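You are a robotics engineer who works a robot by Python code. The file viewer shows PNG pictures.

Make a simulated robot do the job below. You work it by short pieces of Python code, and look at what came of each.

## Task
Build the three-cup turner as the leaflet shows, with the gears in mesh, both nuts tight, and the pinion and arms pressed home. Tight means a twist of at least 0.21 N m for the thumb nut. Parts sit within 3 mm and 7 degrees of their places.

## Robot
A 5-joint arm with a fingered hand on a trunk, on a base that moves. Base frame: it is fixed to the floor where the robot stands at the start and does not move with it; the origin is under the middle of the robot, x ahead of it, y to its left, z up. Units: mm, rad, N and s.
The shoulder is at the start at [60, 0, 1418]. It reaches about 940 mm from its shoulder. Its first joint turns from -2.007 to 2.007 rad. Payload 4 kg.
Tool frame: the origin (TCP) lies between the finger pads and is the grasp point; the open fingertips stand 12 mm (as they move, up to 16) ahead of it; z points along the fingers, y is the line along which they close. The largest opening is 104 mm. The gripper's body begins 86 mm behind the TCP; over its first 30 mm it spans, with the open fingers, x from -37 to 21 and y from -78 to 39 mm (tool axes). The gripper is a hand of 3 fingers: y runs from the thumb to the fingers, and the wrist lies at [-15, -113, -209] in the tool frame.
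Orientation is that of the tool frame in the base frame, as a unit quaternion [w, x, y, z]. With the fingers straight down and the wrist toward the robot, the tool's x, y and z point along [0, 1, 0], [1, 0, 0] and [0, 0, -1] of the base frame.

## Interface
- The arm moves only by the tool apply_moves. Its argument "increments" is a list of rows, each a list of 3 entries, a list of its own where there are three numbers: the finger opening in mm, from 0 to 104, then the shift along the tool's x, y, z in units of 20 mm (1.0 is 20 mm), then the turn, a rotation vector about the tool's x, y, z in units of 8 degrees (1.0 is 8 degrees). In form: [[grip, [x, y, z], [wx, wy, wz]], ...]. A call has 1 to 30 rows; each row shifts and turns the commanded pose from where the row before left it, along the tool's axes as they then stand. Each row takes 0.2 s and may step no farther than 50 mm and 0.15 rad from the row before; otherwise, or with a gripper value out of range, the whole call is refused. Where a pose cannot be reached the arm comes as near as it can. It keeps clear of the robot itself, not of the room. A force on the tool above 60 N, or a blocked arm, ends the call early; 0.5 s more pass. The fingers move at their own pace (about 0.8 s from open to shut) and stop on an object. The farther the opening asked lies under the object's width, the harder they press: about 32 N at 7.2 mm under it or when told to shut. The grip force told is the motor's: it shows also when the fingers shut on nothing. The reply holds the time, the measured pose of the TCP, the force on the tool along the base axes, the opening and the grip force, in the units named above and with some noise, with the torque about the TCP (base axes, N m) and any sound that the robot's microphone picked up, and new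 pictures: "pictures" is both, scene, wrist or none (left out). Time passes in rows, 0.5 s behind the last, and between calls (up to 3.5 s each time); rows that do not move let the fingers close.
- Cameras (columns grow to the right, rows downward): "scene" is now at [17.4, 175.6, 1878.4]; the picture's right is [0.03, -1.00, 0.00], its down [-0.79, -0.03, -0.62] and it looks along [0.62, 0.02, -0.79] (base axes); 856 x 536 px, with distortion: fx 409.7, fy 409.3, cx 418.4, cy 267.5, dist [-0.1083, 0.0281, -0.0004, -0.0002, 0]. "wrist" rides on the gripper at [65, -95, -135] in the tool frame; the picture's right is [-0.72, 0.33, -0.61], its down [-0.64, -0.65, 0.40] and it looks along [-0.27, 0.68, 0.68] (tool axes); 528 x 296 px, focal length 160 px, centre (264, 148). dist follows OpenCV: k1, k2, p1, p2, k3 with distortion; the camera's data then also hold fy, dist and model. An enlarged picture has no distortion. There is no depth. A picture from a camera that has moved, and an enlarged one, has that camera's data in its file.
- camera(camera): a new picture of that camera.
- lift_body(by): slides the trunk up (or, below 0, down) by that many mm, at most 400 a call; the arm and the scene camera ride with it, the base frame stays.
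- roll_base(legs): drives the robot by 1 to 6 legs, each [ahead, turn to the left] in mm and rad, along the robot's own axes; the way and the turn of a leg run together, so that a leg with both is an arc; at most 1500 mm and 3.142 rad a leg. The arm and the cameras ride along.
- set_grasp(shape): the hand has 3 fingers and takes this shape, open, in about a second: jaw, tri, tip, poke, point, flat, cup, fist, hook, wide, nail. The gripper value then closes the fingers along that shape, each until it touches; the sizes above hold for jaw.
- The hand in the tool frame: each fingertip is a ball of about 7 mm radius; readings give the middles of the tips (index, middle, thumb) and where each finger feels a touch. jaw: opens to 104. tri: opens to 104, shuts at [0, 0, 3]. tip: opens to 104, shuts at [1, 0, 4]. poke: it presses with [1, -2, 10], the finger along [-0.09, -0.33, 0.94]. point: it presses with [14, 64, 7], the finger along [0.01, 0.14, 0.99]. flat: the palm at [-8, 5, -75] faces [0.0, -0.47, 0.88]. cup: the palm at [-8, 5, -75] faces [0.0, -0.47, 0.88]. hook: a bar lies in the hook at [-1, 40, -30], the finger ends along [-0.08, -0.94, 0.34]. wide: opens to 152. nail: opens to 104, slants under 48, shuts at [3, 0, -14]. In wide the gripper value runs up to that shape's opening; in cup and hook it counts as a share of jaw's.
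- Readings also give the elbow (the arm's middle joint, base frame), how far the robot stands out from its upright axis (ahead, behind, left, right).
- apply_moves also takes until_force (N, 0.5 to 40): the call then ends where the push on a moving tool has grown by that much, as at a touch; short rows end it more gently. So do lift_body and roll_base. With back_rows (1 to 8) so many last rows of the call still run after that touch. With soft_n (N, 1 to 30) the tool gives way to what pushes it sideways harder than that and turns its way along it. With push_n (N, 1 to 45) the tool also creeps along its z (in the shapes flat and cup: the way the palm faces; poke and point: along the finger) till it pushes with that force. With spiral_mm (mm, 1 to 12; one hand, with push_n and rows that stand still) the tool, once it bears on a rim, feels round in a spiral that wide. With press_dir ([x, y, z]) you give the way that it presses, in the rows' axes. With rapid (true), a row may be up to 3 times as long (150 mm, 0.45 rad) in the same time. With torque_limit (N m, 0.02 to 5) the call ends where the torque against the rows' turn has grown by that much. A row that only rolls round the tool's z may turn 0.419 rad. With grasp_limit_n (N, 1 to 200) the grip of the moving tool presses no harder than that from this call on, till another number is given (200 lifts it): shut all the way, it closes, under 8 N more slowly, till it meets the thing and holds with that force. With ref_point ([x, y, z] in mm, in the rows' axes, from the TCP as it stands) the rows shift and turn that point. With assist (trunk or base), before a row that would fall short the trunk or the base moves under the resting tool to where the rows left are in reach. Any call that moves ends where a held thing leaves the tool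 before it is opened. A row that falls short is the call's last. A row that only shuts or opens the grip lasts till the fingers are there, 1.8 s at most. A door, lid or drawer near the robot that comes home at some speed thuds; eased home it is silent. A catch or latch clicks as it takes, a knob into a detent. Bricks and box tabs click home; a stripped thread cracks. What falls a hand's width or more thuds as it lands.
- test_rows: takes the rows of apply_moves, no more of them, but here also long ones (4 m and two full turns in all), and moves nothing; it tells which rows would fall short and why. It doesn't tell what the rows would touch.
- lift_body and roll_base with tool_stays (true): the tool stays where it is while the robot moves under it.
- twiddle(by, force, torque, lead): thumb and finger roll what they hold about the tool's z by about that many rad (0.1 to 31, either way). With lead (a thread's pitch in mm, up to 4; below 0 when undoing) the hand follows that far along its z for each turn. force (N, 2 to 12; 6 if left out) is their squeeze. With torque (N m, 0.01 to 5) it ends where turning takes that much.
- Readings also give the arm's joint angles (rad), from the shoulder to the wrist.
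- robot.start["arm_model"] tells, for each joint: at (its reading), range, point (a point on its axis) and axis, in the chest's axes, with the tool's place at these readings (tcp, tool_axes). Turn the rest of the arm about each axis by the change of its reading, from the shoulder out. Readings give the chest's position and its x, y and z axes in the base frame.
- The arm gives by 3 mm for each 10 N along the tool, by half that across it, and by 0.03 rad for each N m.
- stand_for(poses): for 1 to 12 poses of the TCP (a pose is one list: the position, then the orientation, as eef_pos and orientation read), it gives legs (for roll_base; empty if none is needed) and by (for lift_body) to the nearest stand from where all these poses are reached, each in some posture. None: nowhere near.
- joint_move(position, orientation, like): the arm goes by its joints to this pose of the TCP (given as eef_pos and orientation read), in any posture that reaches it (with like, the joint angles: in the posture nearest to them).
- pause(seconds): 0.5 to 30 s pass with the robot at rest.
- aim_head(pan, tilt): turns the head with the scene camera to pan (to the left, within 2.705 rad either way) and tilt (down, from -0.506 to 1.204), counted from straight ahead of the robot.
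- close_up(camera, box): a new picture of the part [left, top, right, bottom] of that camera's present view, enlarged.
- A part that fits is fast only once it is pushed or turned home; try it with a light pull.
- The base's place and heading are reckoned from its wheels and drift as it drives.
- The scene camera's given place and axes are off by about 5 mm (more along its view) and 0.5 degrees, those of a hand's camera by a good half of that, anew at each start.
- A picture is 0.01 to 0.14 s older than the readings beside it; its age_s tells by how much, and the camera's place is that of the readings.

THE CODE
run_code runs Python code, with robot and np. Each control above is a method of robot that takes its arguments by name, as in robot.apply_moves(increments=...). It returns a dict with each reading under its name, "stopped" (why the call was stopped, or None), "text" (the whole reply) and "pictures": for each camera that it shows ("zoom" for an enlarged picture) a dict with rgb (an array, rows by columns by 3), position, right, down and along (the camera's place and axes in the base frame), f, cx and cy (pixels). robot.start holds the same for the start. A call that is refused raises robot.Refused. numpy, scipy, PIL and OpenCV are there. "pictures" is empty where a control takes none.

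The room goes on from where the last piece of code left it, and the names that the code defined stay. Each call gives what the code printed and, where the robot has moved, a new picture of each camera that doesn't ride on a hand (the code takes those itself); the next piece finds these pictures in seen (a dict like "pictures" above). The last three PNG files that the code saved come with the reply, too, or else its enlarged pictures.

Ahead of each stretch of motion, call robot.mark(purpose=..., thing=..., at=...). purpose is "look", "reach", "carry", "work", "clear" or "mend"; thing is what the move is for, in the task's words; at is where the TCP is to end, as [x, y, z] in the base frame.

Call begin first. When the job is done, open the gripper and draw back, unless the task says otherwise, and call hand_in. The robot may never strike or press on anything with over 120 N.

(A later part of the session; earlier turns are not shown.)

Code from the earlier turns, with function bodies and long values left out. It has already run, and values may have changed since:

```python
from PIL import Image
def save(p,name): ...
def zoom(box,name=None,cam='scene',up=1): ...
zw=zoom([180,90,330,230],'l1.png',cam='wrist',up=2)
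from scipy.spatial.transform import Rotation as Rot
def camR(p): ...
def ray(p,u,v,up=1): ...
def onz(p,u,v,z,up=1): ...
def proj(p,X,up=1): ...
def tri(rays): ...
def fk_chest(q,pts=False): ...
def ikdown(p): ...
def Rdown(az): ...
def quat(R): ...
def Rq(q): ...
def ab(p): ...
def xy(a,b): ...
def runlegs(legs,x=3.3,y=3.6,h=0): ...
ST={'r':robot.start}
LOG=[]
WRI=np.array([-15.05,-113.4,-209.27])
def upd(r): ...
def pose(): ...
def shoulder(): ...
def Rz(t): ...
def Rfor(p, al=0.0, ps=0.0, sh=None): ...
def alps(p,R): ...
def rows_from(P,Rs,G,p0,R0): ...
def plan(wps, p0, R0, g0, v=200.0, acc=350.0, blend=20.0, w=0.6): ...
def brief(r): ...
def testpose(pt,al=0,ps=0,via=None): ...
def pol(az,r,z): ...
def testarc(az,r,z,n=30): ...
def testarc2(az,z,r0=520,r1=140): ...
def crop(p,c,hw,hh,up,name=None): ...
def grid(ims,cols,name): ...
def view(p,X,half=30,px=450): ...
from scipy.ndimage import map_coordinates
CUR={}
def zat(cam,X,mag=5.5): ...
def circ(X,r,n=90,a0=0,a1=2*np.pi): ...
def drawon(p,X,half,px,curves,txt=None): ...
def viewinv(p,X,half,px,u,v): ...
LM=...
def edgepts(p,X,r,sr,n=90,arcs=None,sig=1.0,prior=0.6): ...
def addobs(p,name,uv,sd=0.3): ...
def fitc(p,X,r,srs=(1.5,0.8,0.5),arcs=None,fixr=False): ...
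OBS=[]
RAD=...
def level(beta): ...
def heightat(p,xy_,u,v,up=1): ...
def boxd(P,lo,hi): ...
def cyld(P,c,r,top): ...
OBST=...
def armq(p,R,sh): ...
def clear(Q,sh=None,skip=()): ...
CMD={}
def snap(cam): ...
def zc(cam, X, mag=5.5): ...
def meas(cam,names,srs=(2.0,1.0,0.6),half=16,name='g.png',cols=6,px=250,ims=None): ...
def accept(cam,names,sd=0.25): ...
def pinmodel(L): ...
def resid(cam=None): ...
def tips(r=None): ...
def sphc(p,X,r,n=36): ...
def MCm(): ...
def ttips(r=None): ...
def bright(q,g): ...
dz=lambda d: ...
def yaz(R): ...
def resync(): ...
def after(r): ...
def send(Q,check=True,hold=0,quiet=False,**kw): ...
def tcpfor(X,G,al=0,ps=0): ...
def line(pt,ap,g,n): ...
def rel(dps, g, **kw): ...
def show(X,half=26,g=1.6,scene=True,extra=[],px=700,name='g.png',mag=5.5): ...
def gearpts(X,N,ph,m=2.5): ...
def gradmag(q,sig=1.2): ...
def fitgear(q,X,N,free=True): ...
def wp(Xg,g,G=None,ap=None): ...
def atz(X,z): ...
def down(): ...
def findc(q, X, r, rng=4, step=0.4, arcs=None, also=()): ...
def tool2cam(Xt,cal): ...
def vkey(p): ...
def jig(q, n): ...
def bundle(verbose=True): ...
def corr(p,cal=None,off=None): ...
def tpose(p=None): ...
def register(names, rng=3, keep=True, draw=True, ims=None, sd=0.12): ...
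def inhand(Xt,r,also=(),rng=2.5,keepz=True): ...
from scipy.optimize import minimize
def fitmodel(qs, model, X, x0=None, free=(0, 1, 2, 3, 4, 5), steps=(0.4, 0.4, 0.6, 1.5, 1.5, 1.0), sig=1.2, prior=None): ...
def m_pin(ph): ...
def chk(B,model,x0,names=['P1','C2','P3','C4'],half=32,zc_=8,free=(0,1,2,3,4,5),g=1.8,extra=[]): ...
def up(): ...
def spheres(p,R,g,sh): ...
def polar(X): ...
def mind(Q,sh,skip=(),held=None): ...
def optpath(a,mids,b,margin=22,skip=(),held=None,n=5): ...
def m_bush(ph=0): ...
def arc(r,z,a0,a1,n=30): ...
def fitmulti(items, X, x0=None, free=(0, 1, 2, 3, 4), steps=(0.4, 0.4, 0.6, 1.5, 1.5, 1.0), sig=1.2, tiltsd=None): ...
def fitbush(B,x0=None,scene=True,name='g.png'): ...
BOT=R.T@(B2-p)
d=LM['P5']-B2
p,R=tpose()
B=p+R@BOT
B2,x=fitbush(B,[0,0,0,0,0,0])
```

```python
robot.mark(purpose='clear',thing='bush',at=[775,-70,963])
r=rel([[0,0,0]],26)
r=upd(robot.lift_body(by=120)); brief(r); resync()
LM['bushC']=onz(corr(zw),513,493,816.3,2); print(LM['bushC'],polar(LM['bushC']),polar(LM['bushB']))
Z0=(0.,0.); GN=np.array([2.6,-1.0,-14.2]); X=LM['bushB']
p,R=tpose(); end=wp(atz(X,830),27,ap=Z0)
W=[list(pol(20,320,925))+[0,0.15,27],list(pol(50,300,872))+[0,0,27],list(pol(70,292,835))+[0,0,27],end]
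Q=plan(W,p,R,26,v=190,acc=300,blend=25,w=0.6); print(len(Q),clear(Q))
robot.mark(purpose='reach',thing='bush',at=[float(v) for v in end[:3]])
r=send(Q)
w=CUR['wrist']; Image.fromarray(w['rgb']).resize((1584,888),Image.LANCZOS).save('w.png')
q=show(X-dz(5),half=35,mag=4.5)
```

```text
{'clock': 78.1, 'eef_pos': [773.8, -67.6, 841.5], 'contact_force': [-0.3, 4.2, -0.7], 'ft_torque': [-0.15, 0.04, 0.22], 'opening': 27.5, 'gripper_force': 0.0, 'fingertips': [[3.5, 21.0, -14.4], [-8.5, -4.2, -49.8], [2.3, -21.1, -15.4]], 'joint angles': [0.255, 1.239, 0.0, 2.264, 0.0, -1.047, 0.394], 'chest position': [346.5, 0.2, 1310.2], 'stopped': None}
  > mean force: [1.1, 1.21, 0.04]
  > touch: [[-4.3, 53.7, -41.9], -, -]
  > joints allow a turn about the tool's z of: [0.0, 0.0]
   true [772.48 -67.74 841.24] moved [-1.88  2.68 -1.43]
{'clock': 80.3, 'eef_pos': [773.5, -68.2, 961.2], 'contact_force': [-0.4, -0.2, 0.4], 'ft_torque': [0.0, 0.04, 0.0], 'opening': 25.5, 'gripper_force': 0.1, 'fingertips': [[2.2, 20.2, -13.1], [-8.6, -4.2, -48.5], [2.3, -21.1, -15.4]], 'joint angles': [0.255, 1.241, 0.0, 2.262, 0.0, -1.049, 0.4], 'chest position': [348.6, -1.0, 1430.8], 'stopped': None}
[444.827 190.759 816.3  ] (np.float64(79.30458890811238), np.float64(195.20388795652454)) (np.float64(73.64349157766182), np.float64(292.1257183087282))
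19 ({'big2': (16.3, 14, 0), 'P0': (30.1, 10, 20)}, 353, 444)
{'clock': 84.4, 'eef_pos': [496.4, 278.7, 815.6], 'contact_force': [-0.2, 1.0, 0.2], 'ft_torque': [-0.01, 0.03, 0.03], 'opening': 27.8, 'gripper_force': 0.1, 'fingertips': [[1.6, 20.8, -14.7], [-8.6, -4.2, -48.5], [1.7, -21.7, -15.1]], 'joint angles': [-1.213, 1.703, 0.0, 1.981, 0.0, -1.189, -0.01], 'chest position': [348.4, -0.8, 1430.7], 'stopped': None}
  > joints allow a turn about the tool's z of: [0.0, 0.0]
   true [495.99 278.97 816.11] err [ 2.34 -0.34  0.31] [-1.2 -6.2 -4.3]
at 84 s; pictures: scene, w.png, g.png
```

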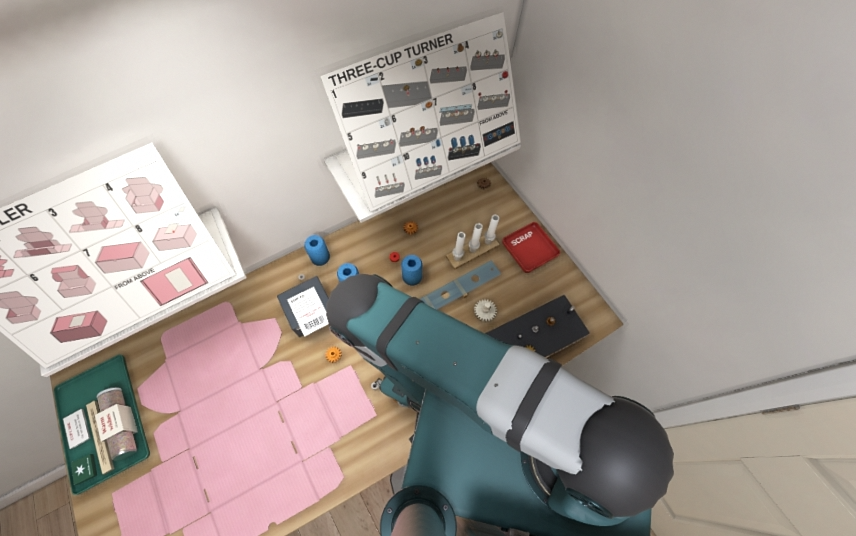

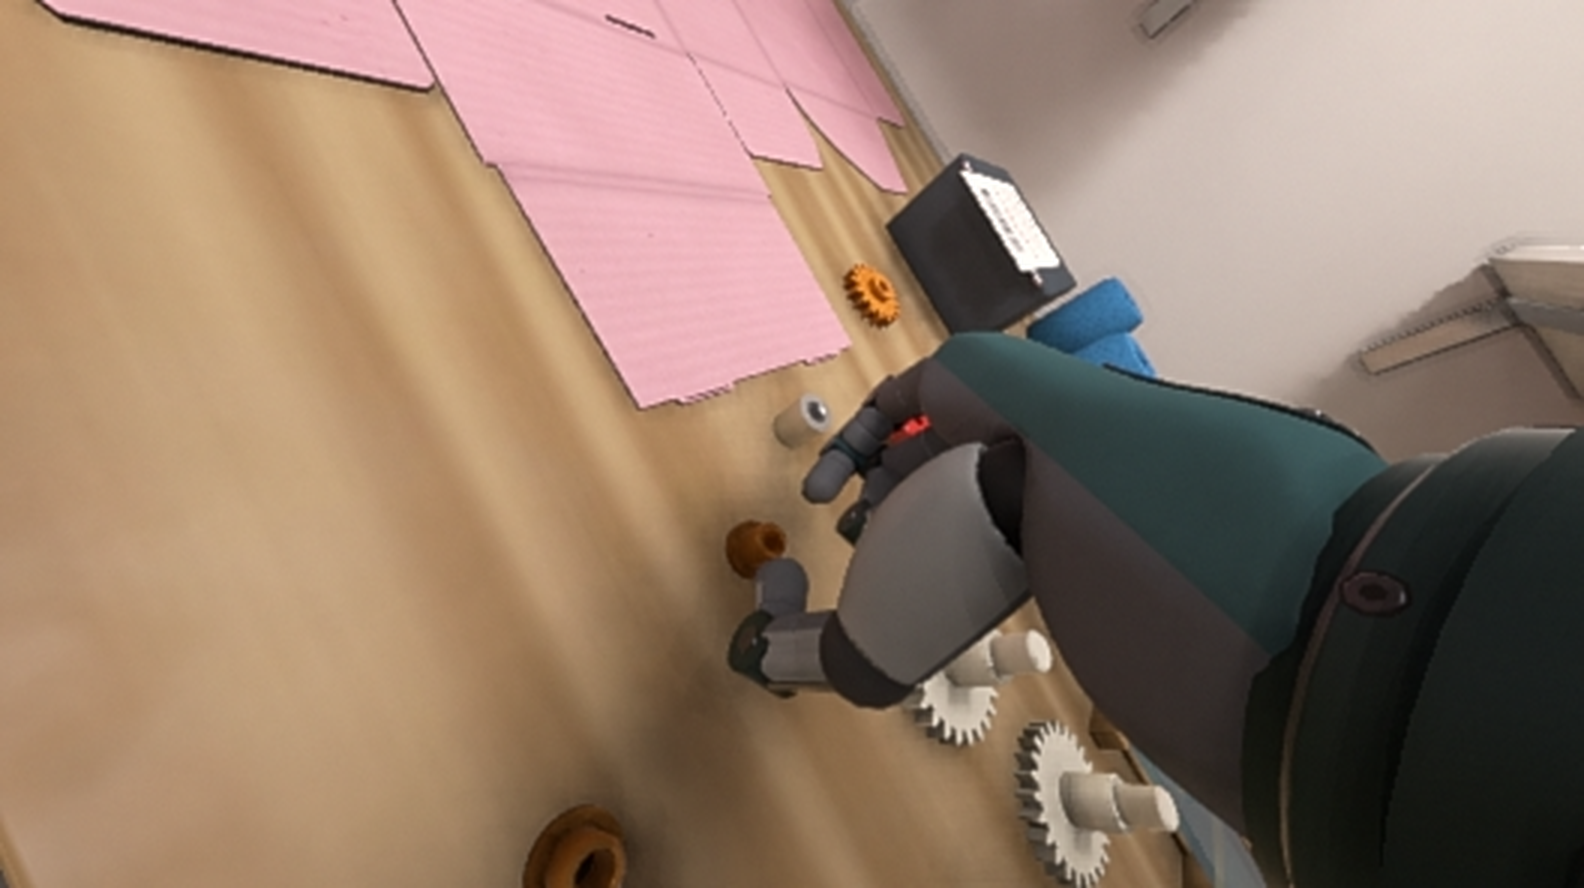

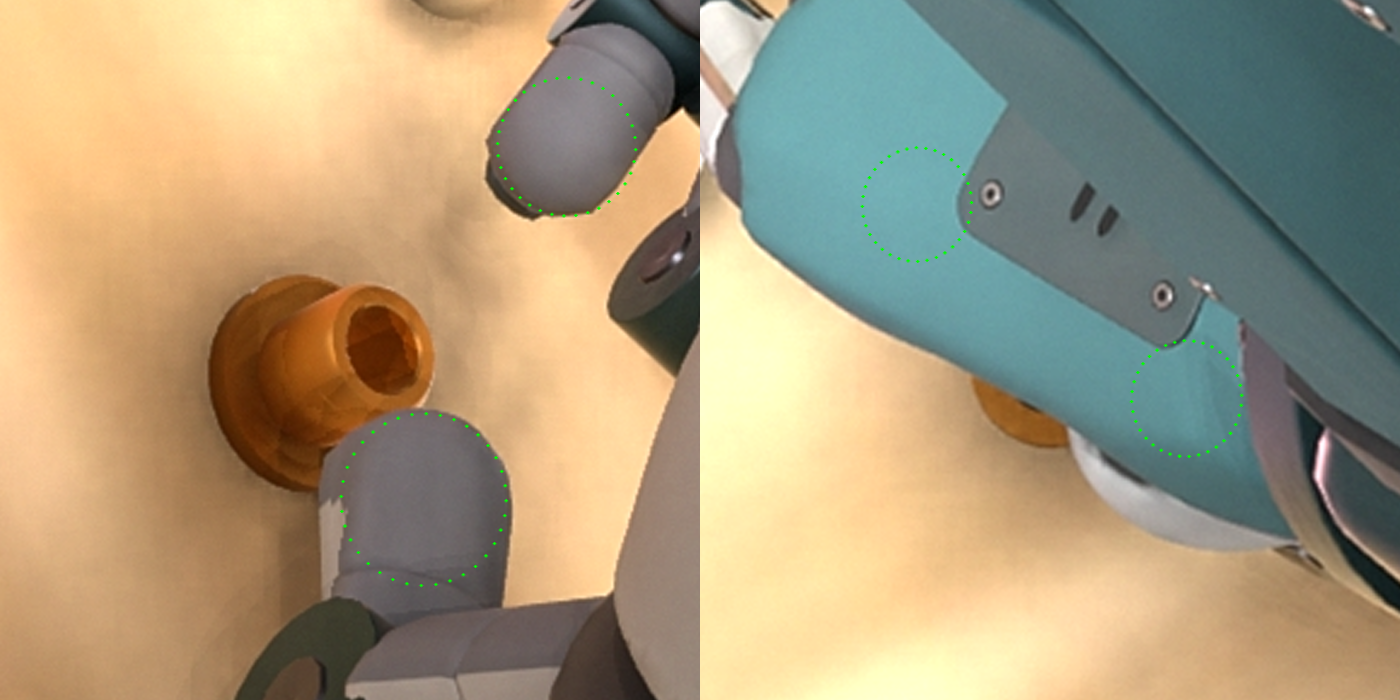

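```python
snap('scene'); RAD.update(B5=4.5); LM['B5']=atz(LM['P5'],862.7)
ims=meas('scene',['C4','P3','P6','big1','B5'],srs=(1.5,0.8,0.5))
register(['spacerB','idlerB','big2','big3'],ims=ims)
q=corr(zc('wrist',X)); XB,r1,e1=findc(q,atz(X,816),4.55,also=[(6.3,0)],rng=3); print(XB,r1,e1,LM['bushB'])
z=zc('wrist',LM['bushC']); 
if z is not None:
    q2=corr(z); XC,r1,e1=findc(q2,atz(LM['bushC'],816),4.55,also=[(6.3,0)],rng=4); print(XC,r1,e1)
    grid([drawon(bright(v,1.5),Xx,20,500,[(circ(Xx,4.55),(0,255,0)),(circ(Xx,6.3),(0,255,0)),(circ(Xx-dz(13),11),(0,255,255))]) for v,Xx in ((q,XB),(q2,XC))],2,'g.png')
```

```text
s C4 d [0.1 0.1] r 8.03 e 0.02
s P3 d [0.02 0.09] r 3.81 e 0.08
s P6 d [-0.13  0.05] r 3.71 e 0.09
s big1 d [-0.16  0.24] r 6.86 e 0.10
s B5 d [0.92 0.68] r 4.67 e 0.11
  spacerB [ 1.07 -0.7 ] r 9.00 e 0.00 
  idlerB [ 1.05 -0.76] r 9.08 e 0.06 
  big2 [ 2.58 -0.6 ] r 7.05 e 0.12 
  big3 [ 3.93 -1.11] r 6.56 e 0.08 REJECT
  jig [-0.74  1.05 -0.5   2.74  1.94  0.19] max res 0.06
[490.429 279.052 816.   ] 4.359625613840495 0.055587316246461536 [490.866 279.249 816.285]
[442.505 194.865 816.   ] 4.798119280104041 0.09781643701044757
at 84 s; pictures: reg.png, g.png
```

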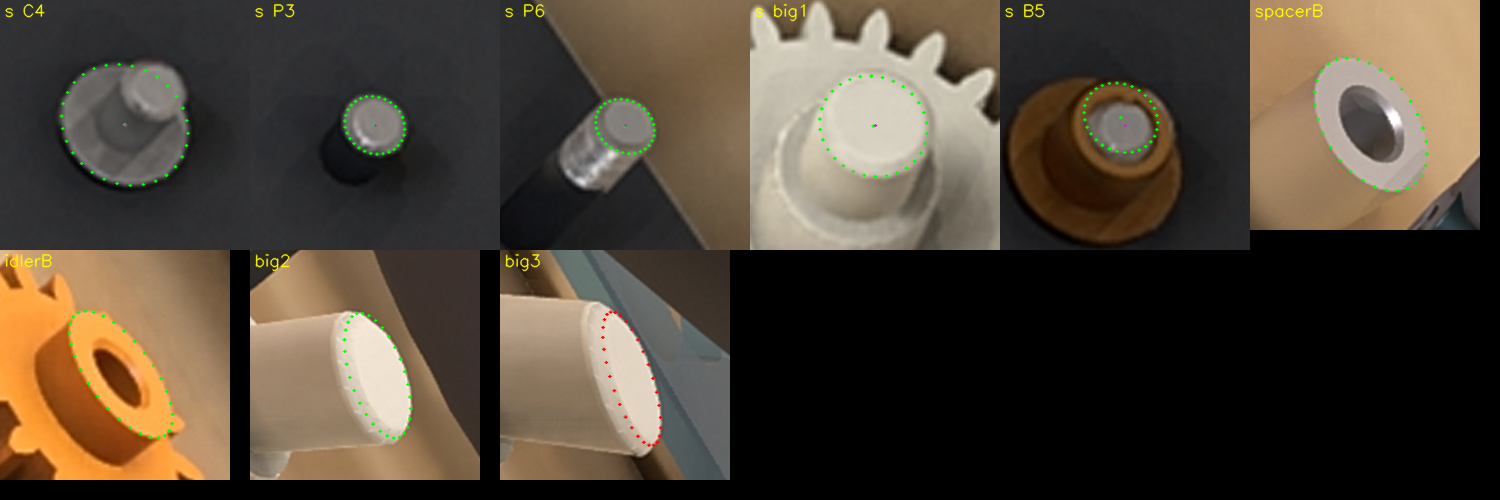

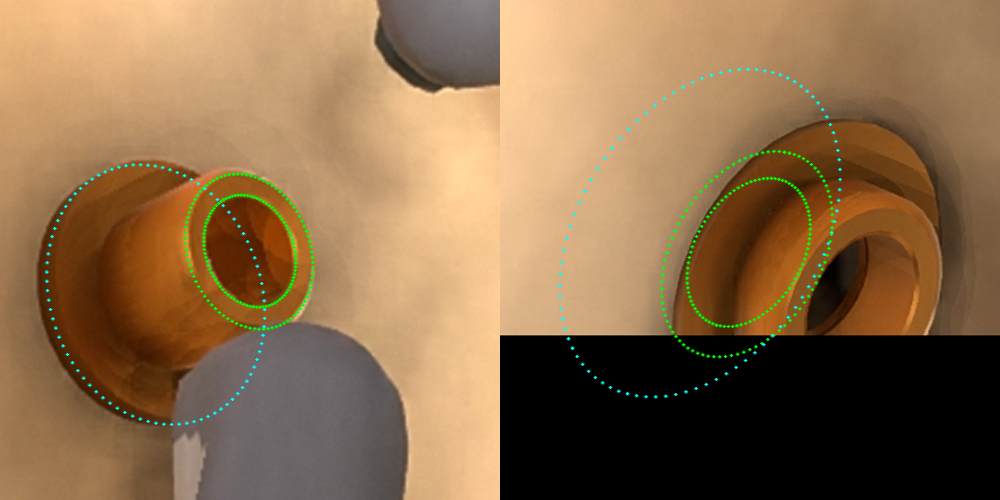

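```python
OBS.pop()  # the ambiguous rim of a gear's spigot
LM['bushC']=onz(q2,*viewinv(q2,XC,20,500,361,292),816); print(LM['bushC'])
def spheres(p,R,g,sh):
    def seg(a,b,r0,r1,n=5): return [list(np.array(a)*(1-t)+np.array(b)*t)+[r0*(1-t)+r1*t] for t in np.linspace(0,1,n)]
    if ST['r']['shape']=='nail' and g<=50:
        k=g/2+7; S=seg((2,k,-14),(4,k+26,-44),7.5,12)+seg((4,k+26,-44),(8,25,-90),12,14)+seg((-10,-4,-45),(-16,32,-62),10,13)+seg((1,-k,-14),(0,-k-22,-27),8.5,11)+seg((0,-k-22,-27),(-2,-55,-100),12,22)
    else:
        k=max(g/2+14,40); S=seg((0,g/2+7,4),(8,k,-35),8,11)+seg((8,k,-35),(8,25,-90),11,14)+seg((-10,-4,-45),(-16,32,-62),10,13)+seg((0,-g/2-7,3),(0,-k-2,-42),8,13)+seg((0,-k-2,-42),(-2,-55,-100),13,22)
    S=np.array(S+seg((-8,-5,-105),WRI,34,39)+[[65,-95,-140,18]]); P=p+S[:,:3]@R.T; w,e,D=armq(p,R,sh); F=np.array(seg(w,e,40,54,10))
    return np.vstack([P,F[:,:3]]),np.r_[S[:,3],F[:,3]],D
def pickbush(XB):
    Q=plan([wp(atz(XB,820),27,ap=Z0),wp(atz(XB,811),27,ap=Z0)],CMD['p'],CMD['R'],27,v=45,acc=110,blend=4)
    Q=np.vstack([Q,Q[-1],Q[-1]]); Q[-1,5]=0
    r=send(Q,grasp_limit_n=10); return r
GN=np.array([2.4,-1.2,-14.2])
r=pickbush(XB)
register(['spacerB','idlerB'],draw=False); q=show(XB-dz(6),half=25,mag=5,scene=False); Xi,r1,e1=findc(q,XB,4.55,also=[(6.3,0)],rng=3); print(Xi,r1,e1)
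p,R=tpose(); print('bush top in tool',R.T@(Xi-p))
```

```text
[452.39  191.985 816.   ]
{'clock': 88.0, 'eef_pos': [493.1, 279.4, 800.7], 'contact_force': [-0.3, -0.3, 0.1], 'ft_torque': [0.0, -0.01, 0.02], 'opening': 9.5, 'gripper_force': 4.4, 'fingertips': [[3.6, 11.2, -13.1], [-8.0, -3.9, -55.4], [3.0, -14.3, -14.7]], 'joint angles': [-1.222, 1.749, 0.0, 1.927, 0.0, -1.178, -0.003], 'chest position': [348.5, -0.8, 1430.7], 'stopped': None}
  > mean force: [-0.11, 0.13, 0.0]
  > touch: [[0.3, 5.6, -8.5], -, [0.6, -7.3, -10.9]]
  > joints allow a turn about the tool's z of: [0.0, 0.0]
   true [493.69 279.08 800.84] err [ 0.6  -0.28  4.04] [-1.3 -1.4 -1.7]
  spacerB [2.58 0.59] r 9.10 e 0.01 
  idlerB [2.65 1.48] r 9.10 e 0.02 
  jig [-1.73  0.43 -0.89  0.3  -0.13 -1.05] max res 0.04
[492.657 277.285 816.   ] 4.419880936872337 0.10193856571134985
bush top in tool [ -1.46   -1.852 -16.056]
at 88 s; pictures: scene, g.png
```

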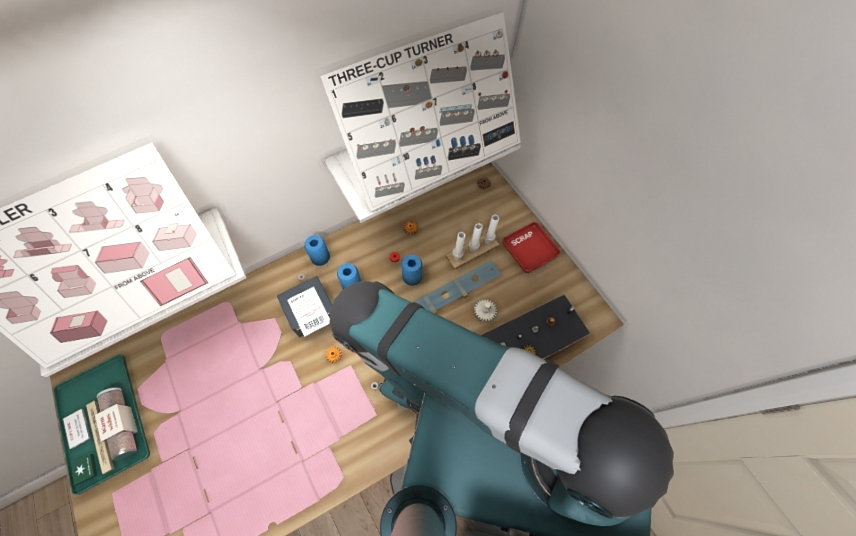

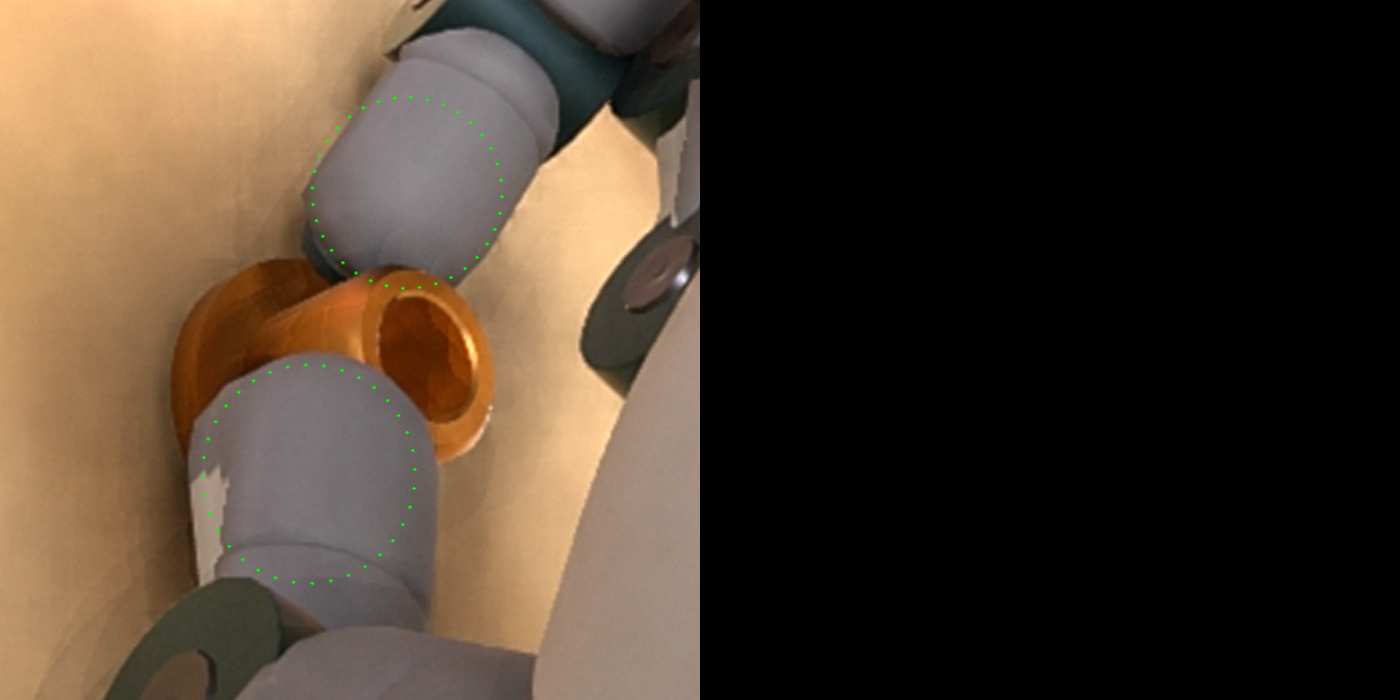

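```python
def fkp(lg):
    P,Rf=fk_chest(lg['joint angles']); return np.array(lg['chest position'])+np.array(lg['chest axes']).T@P
for lg in LOG[-14:]: print(lg['clock'],fkp(lg).round(1),np.array(lg['eef_pos']),(np.array(lg['eef_pos'])-fkp(lg)).round(1))
print(ST['r']['text'])
```

```text
54.8 [675.5 -20.1 839.6] [675.3 -20.9 840.5] [-0.2 -0.8  0.9]
56.4 [675.1 -21.1 846.3] [674.9 -21.1 847. ] [-0.2  0.   0.7]
58.7 [674.6 -21.1 841.3] [675.5 -20.2 840.5] [ 0.9  0.9 -0.8]
60.2 [675.  -21.5 840. ] [674.4 -23.2 841.3] [-0.6 -1.7  1.3]
65.1 [1083.4  287.1  816.8] [1083.8  287.1  817. ] [0.4 0.  0.2]
66.3 [1088.   288.7  798.3] [1089.6  287.9  798.2] [ 1.6 -0.8 -0.1]
67.8 [1087.8  288.7  795.9] [1090.1  288.2  795.8] [ 2.3 -0.5 -0.1]
72.7 [773.1 -67.8 865.3] [774.  -68.1 866.8] [ 0.9 -0.3  1.5]
74.6 [773.4 -68.  856.8] [773.6 -69.2 856.9] [ 0.2 -1.2  0.1]
77.0 [774.2 -68.  842.8] [775.6 -68.8 843.6] [ 1.4 -0.8  0.8]
78.1 [772.2 -67.3 841.3] [773.8 -67.6 841.5] [ 1.6 -0.3  0.2]
80.3 [775.  -68.5 961.6] [773.5 -68.2 961.2] [-1.5  0.3 -0.4]
84.4 [497.9 279.3 816.7] [496.4 278.7 815.6] [-1.5 -0.6 -1.1]
88.0 [494.4 278.2 800.1] [493.1 279.4 800.7] [-1.3  1.2  0.6]
clock: 88.0
eef_pos: [493.1, 279.4, 800.7]
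orientation: [0.001, 0.174, 0.985, -0.002]
contact_force: [-0.3, -0.3, 0.1]
mean force: [-0.11, 0.13, 0.0]
ft_torque: [0.0, -0.01, 0.02]
opening: 9.5
gripper_force: 4.4
shape: nail
fingertips: [[3.6, 11.2, -13.1], [-8.0, -3.9, -55.4], [3.0, -14.3, -14.7]]
touch: [[0.3, 5.6, -8.5], -, [0.6, -7.3, -10.9]]
joint angles: [-1.222, 1.749, 0.0, 1.927, 0.0, -1.178, -0.003]
elbow: [518.2, 307.2, 1335.8]
joints allow a turn about the tool's z of: [0.0, 0.0]
trunk travel left (down, up): [-944.0, 46.0]
robot x, y, heading: [344.3, 3.0, 0.001]
stands out: [286.0, 286.0, 388.0, 326.0]
chest position: [348.5, -0.8, 1430.7]
chest axes: [[1.0, -0.0009, 0.0], [0.0009, 1.0, -0.0002], [0.0, 0.0002, 1.0]]
head pan, tilt: [0.251, 1.119]
at 88 s; pictures: none, as the robot has not moved
```

```python
robot.mark(purpose='mend',thing='bush',at=[493,279,796])
r=rel([[0,0,0],[0.3,0,-2],[0.2,0,-1.5]],27)
register(['spacerB','idlerB'],draw=False); q=corr(zc('wrist',XB)); Xi,r1,e1=findc(q,XB,4.55,also=[(6.3,0)],rng=3); print(Xi,r1,e1)
q=show(XB-dz(6),half=25,mag=5,scene=False,extra=[(circ(Xi,4.55),(0,255,255)),(circ(Xi-dz(13),11),(0,255,255))])
p,R=tpose(); print('bush top in tool',R.T@(Xi-p),p,fkp(r))
```

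```text
{'clock': 89.6, 'eef_pos': [493.9, 279.2, 795.8], 'contact_force': [-1.2, 0.2, -0.1], 'ft_torque': [-0.01, 0.0, 0.02], 'opening': 26.7, 'gripper_force': 0.1, 'fingertips': [[2.2, 21.0, -12.9], [-9.4, -4.0, -48.2], [2.1, -22.1, -15.3]], 'joint angles': [-1.223, 1.761, 0.0, 1.911, 0.0, -1.173, -0.002], 'chest position': [348.4, -0.8, 1430.7], 'stopped': None}
  > joints allow a turn about the tool's z of: [0.0, 0.0]
   true [493.44 278.84 795.72] moved [ 1.5  -0.66 -4.22]
  spacerB [ 2.06 -0.52] r 9.03 e 0.03 
  idlerB [ 2.32 -0.41] r 9.07 e 0.02 
  jig [-1.8   0.73 -0.2   0.06 -0.06  1.4 ] max res 0.01
[491.719 276.45  816.   ] 4.352571226779144 0.03582485288351253
bush top in tool [ -1.147  -2.955 -20.482] [491.674 279.591 795.514] [493.992 278.235 795.47 ]
at 90 s; pictures: scene, g.png
```

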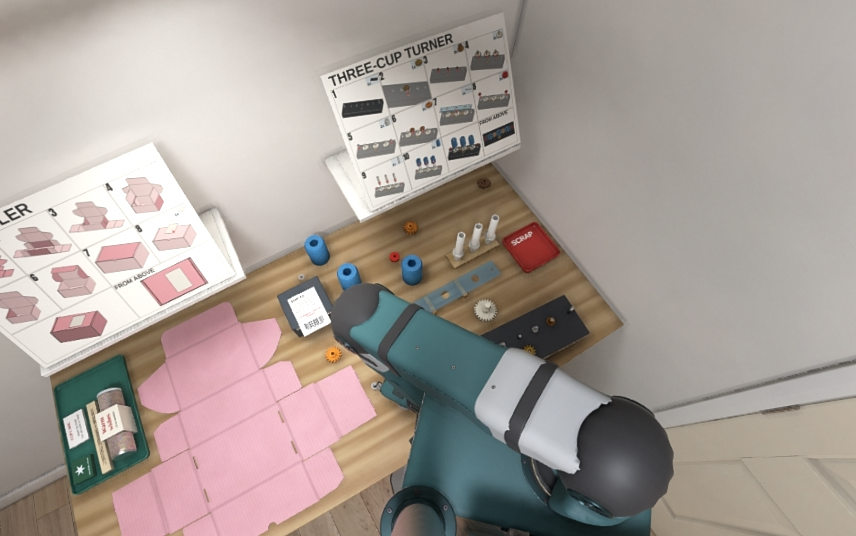

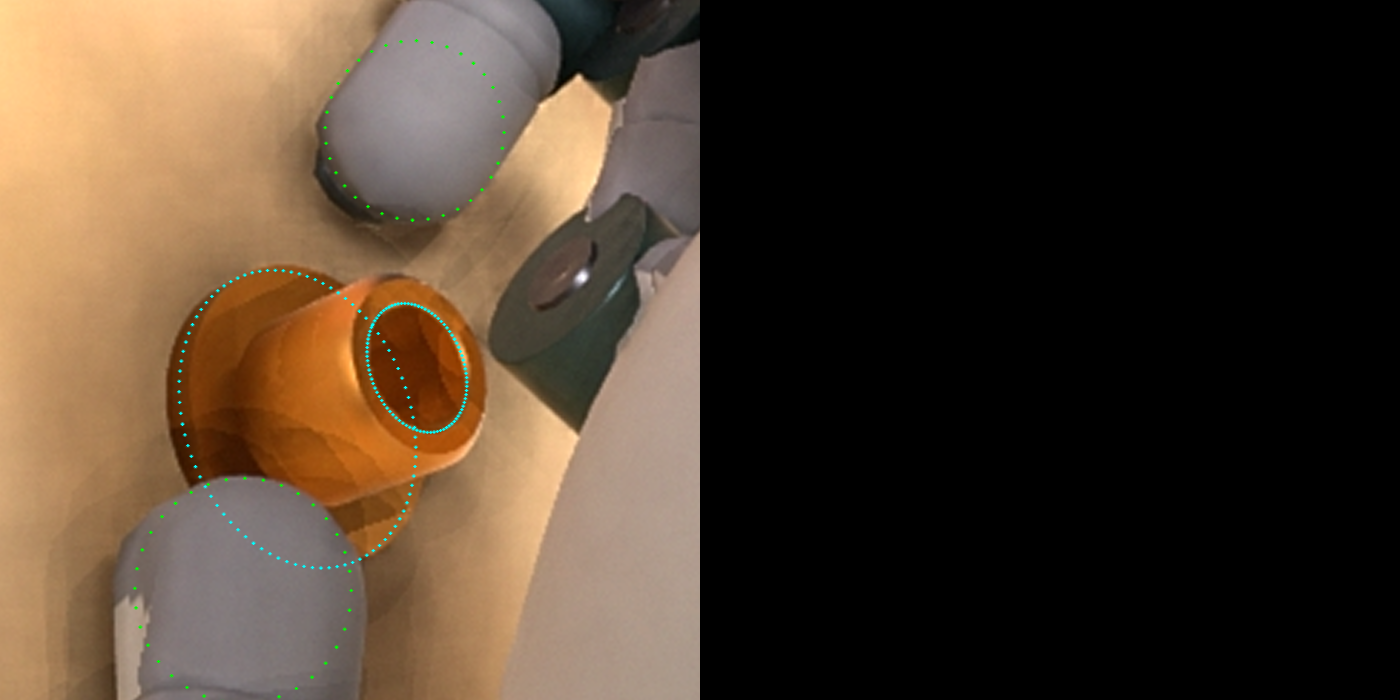

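```python
def centre_close(Xt,tgt,g,lim,close=True,**kw):
    # Xt: a point of the part in the world; tgt: where it should lie in the tool frame
    p,R=tpose(); d=Xt-(p+R@np.array(tgt,float)); print('shift',d.round(2))
    if close: return rel([d/2,d/2,[0,0,0],[0,0,0]],[g,g,g,0],grasp_limit_n=lim,**kw)
    return rel([d/2,d/2],g)
r=centre_close(Xi,[2.4,-1.3,-20],27,10)
register(['spacerB','idlerB'],draw=False); q=corr(zc('wrist',Xi)); X2,r1,e1=findc(q,Xi,4.45,also=[(6.3,0)],rng=3); print(X2,r1,e1)
q=show(Xi-dz(6),half=25,mag=5,scene=False,extra=[(circ(X2,4.55),(0,255,255)),(circ(X2-dz(13),11),(0,255,255))])
p,R=tpose(); print('bush top in tool',R.T@(X2-p),p,fkp(r))
```

```text
shift [ 2.77 -2.76  0.49]
{'clock': 91.6, 'eef_pos': [495.1, 276.9, 796.0], 'contact_force': [-0.3, -0.6, 2.5], 'ft_torque': [-0.02, 0.02, 0.02], 'opening': 14.2, 'gripper_force': 10.0, 'fingertips': [[3.4, 13.5, -12.8], [-8.8, -4.4, -52.3], [2.0, -17.0, -14.8]], 'joint angles': [-1.213, 1.761, 0.0, 1.915, 0.0, -1.178, -0.012], 'chest position': [348.3, -1.0, 1430.8], 'stopped': None}
  > mean force: [-0.15, -0.2, 0.56]
  > touch: [[0.8, 9.3, -6.3], -, [0.3, -11.8, -7.2]]
  > joints allow a turn about the tool's z of: [0.0, 0.0]
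   true [494.78 274.71 795.98] moved [ 3.1  -4.89  0.47]
  spacerB [ 0.83 -1.63] r 9.02 e 0.02 
  idlerB [ 1.02 -1.48] r 9.09 e 0.02 
  jig [-0.96  1.41  0.17 -0.75  0.24  0.49] max res 0.03
[490.3   274.592 816.   ] 4.398027482110977 0.04672068097678277
bush top in tool [  2.619  -2.675 -19.852] [493.832 276.11  796.168] [496.652 275.975 796.228]
at 92 s; pictures: scene, g.png
```

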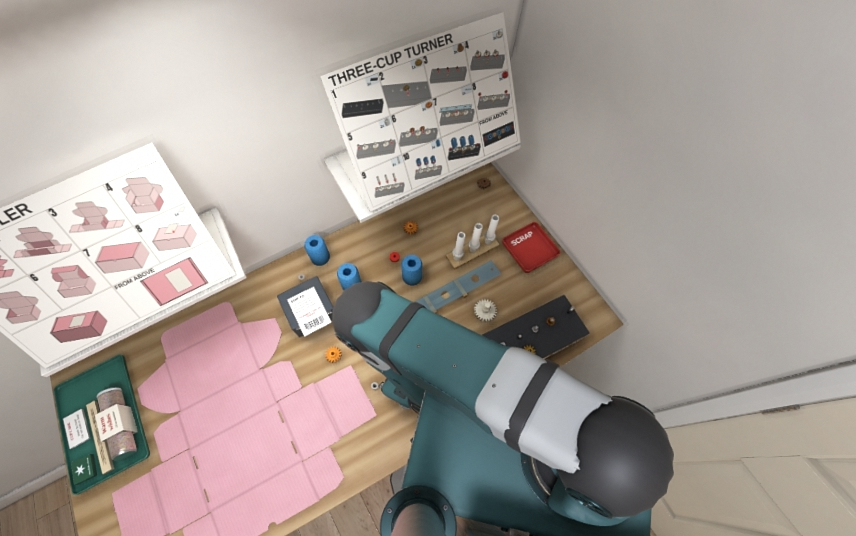

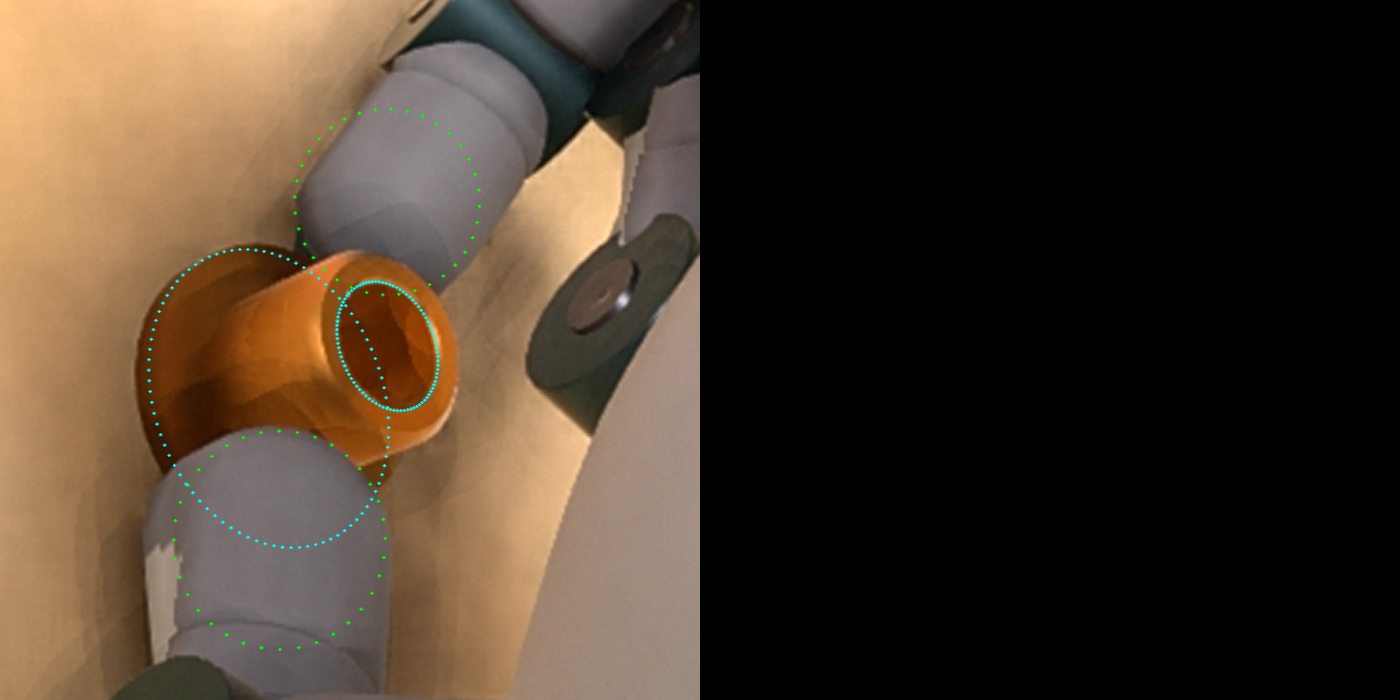

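```python
r=rel([[0,0,0],[0,0,1.3],[0,0,0],[0,0,0]],[23,23,23,0],grasp_limit_n=10)
register(['spacerB','idlerB'],draw=False); Xi=atz(X2,815); q=corr(zc('wrist',Xi)); X2,r1,e1=findc(q,Xi,4.45,also=[(6.3,0)],rng=3); print(X2,r1,e1)
q=show(Xi-dz(6),half=25,mag=5,scene=False,extra=[(circ(X2,4.55),(0,255,255)),(circ(X2-dz(13),11),(0,255,255))])
p,R=tpose(); print('bush top in tool',R.T@(X2-p),p,fkp(r))
```

```text
{'clock': 94.2, 'eef_pos': [495.7, 275.1, 795.5], 'contact_force': [-1.1, 0.1, 1.9], 'ft_torque': [0.04, -0.02, -0.04], 'opening': 10.0, 'gripper_force': 10.1, 'fingertips': [[2.4, 10.6, -14.4], [-8.1, -4.2, -54.3], [2.7, -13.6, -16.0]], 'joint angles': [-1.211, 1.761, 0.0, 1.915, 0.0, -1.178, -0.012], 'chest position': [348.3, -0.9, 1430.8], 'stopped': None}
  > mean force: [-0.12, 0.02, 0.4]
  > touch: [[2.0, 6.0, -11.2], -, [2.1, -9.0, -13.7]]
  > joints allow a turn about the tool's z of: [0.0, 0.0]
   true [495.16 275.26 796.17] moved [ 1.33 -0.85 -0.  ]
  spacerB [ 0.81 -1.63] r 9.03 e 0.03 
  idlerB [ 1.04 -1.37] r 9.07 e 0.02 
  jig [-0.9   1.45  0.14 -0.89  0.3   0.4 ] max res 0.03
[491.183 276.475 815.   ] 4.3851541495977 0.08490537403681199
bush top in tool [  2.642  -1.299 -18.699] [494.263 276.704 796.324] [497.206 275.897 796.228]
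at 94 s; pictures: scene, g.png
```

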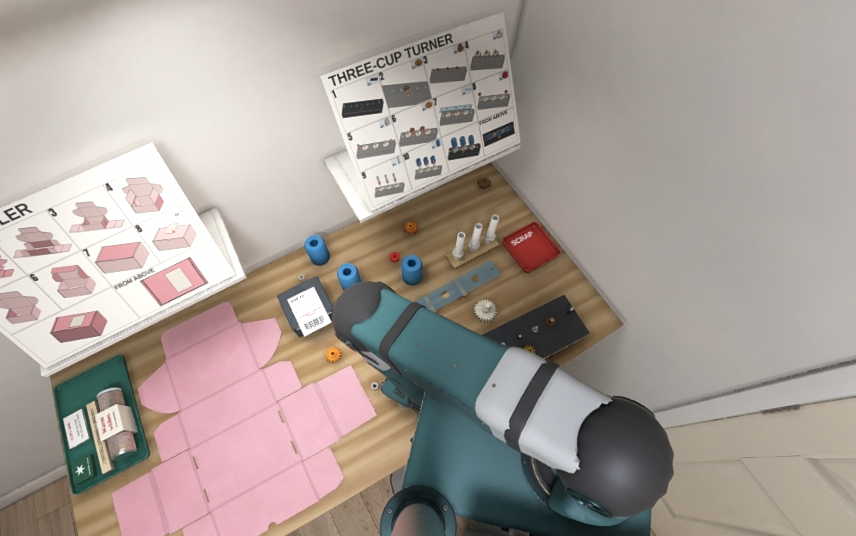

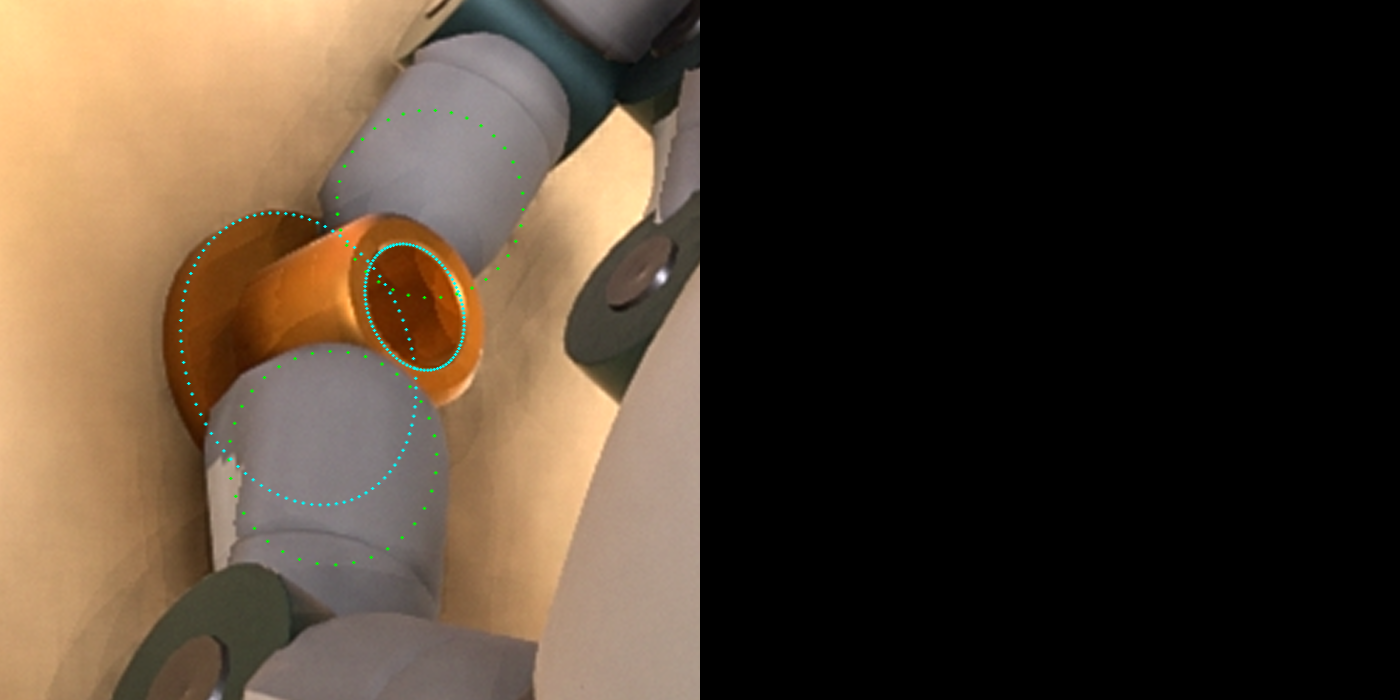

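```python
robot.mark(purpose='carry',thing='bush',at=[709,8,845])
BOT=R.T@(X2-dz(15)-p); TL=Z0
OBST['pinion']=lambda P:np.minimum(cyld(P,LM['PM'],8,868),cyld(P,LM['PM'],17.5,860))
end=wp(atz(LM['P3'],868),0,G=BOT)
W=[list(p+dz(22))+[0,0,0],list(pol(62,278,850))+[0,0,0],list(pol(46,282,878))+[0,0,0],list(pol(20,300,880))+[0,0,0],end]
Q=plan(W,p,R,0,v=170,acc=280,blend=15); print(len(Q),clear(Q))
r=send(Q)
def fitbush(B,x0=None,scene=True,name='g.png',pin=None):
    p,R=tpose(); ya=yaz(R); qw=corr(zc('wrist',B+dz(8),6))
    mw=lambda ph:np.vstack([arc(4.5,15,0,350,40),arc(6.25,15,ya+30,ya+170,20),arc(6.35,15,ya-130,ya-50,12),arc(11,2,ya+50,ya+160,35),arc(11,0,ya+100,ya+150,15)])
    ms=lambda ph:np.vstack([arc(11,2,ya+40,ya+90,25),arc(11,0,ya+90,ya+130,15)])
    items=[(qw,mw)]; snap('scene'); qs=corr(zc('scene',B+dz(8),7))
    if scene: items.append((qs,ms))
    x,P,s=fitmulti(items,B,x0,tiltsd=3,free=(0,1,2,3,4) if scene else (0,1,3,4)); print('bush',x.round(2),round(s,2),'bottom',(B+x[:3]).round(2),'in tool',(R.T@(B+x[:3]-p)).round(2))
    if not scene: P.append(B+x[:3]+ms(0))
    grid([drawon(bright(v,2.0),B+dz(8),22,700,[(PP,(0,255,0))]+([(circ(LM[pin],4),(255,0,255))] if pin else [])) for v,PP in zip((qw,qs),P)],2,name); return B+x[:3],x
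register(['P1','P2','C2','P4','C4','big1']); p,R=tpose(); B=p+R@BOT; print(B)
B1,x=fitbush(B,scene=False,name='l1.png'); B2,x=fitbush(B); print(LM['P3'])
```

```text
15 ({'table': (32.2, 0, 15), 'big2': (27.7, 4, 0), 'P0': (11.8, 7, 20), 'pinion': (18.5, 14, 20)}, 382, 456)
TEST: would fall short: row 1 (row 1: the arm can't take that pose from this posture; short by 6.0 mm and 0.017 rad; another posture of the arm reaches the last pose; with assist the robot looks for a place from which the rows are in reach)
Traceback (most recent call last):
  File "code87", line 8, in <module>
    r=send(Q)
  File "code37", line 18, in send
    if not t.startswith('every'): print('TEST:',t); raise RuntimeError('not in reach')
                                                    ^^^^^^^^^^^^^^^^^^^^^^^^^^^^^^^^^^
RuntimeError: not in reach
at 94 s; pictures: scene
```

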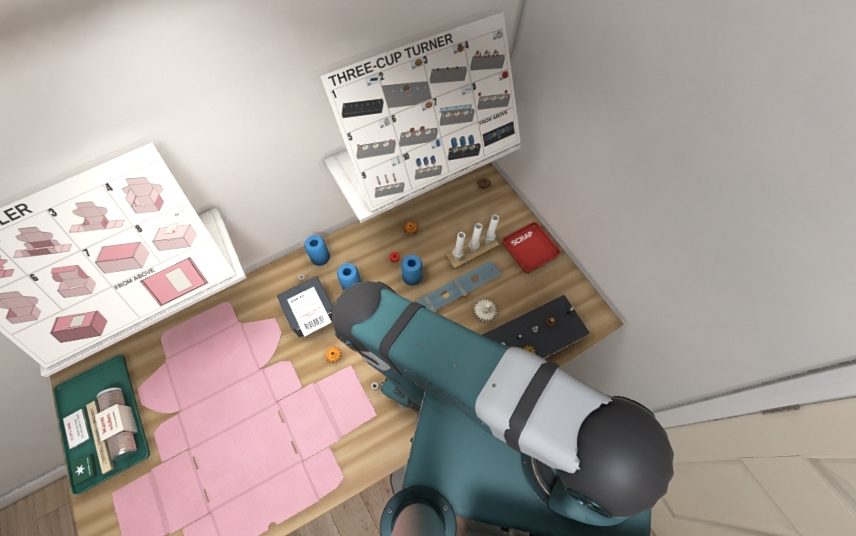

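```python
import ast
def testtips(rows):
    t=robot.test_rows(increments=rows)['text']; l=[x for x in t.split('\n') if x.startswith('fingertips at')][0]
    return np.array(ast.literal_eval(l.split(':',1)[1].strip()))
def cmdpose():
    L=1500.; g=CMD.get('g',50); F=np.array(ST['r']['fingertips']); D=[np.array(d)*L for d in [(1,0,0),(-1,0,0),(0,1,0),(0,-1,0)]]
    Y=[testtips([[g,[float(v) for v in d/20],[0,0,0]]]) for d in D]
    A=np.vstack([F+d for d in D]); Bm=np.vstack(Y); ca,cb=A.mean(0),Bm.mean(0)
    u,s,vt=np.linalg.svd((Bm-cb).T@(A-ca)); R=u@np.diag([1,1,np.linalg.det(u@vt)])@vt
    return cb-R@ca,R,np.abs((A-ca)@R.T+cb-Bm).max()
pc,Rc,e=cmdpose(); p,R=tpose(); print(pc,p,pose()[0],fkp(ST['r']),e)
print('cmd vs true',Rot.from_matrix(Rc@R.T).as_rotvec()*1000,'cmd vs ideal',Rot.from_matrix(Rc@Rfor(pc).T).as_rotvec()*1000,'true vs ideal',Rot.from_matrix(R@Rfor(p).T).as_rotvec()*1000)
print(cmdpose()[0]); print(robot.test_rows(increments=[[0,[0,0,0],[0,0,0]]])['text'])
print([(lg['clock'],lg['chest position']) for lg in LOG][::3])
```

```text
[496.314 276.95  796.262] [494.263 276.704 796.324] [495.7 275.1 795.5] [497.206 275.897 796.228] 1.2769580566471177
cmd vs true [ 2.203 12.934  8.697] cmd vs ideal [-2.182  4.714 16.266] true vs ideal [-4.444 -8.206  1.231]
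[496.314 276.95  796.262]
every row is in reach
fingertips at the last pose, as now bent (base frame): [[497.0, 288.0, 810.0], [504.0, 270.0, 850.0], [489.0, 265.0, 813.0]]
[(2.1, [349.9, -0.1, 1418.4]), (7.7, [347.8, -1.2, 1418.4]), (15.3, [347.0, -1.7, 1260.2]), (19.5, [346.5, -2.0, 1260.3]), (23.1, [347.1, -1.6, 1260.2]), (27.7, [346.9, -1.7, 1260.3]), (38.7, [346.7, -1.7, 1260.2]), (46.2, [347.1, -1.8, 1260.2]), (53.7, [347.8, -1.3, 1311.2]), (58.7, [345.9, 0.0, 1310.3]), (66.3, [346.5, -0.1, 1310.2]), (74.6, [346.7, -0.4, 1310.2]), (80.3, [348.6, -1.0, 1430.8]), (89.6, [348.4, -0.8, 1430.7])]
at 94 s; pictures: scene
```

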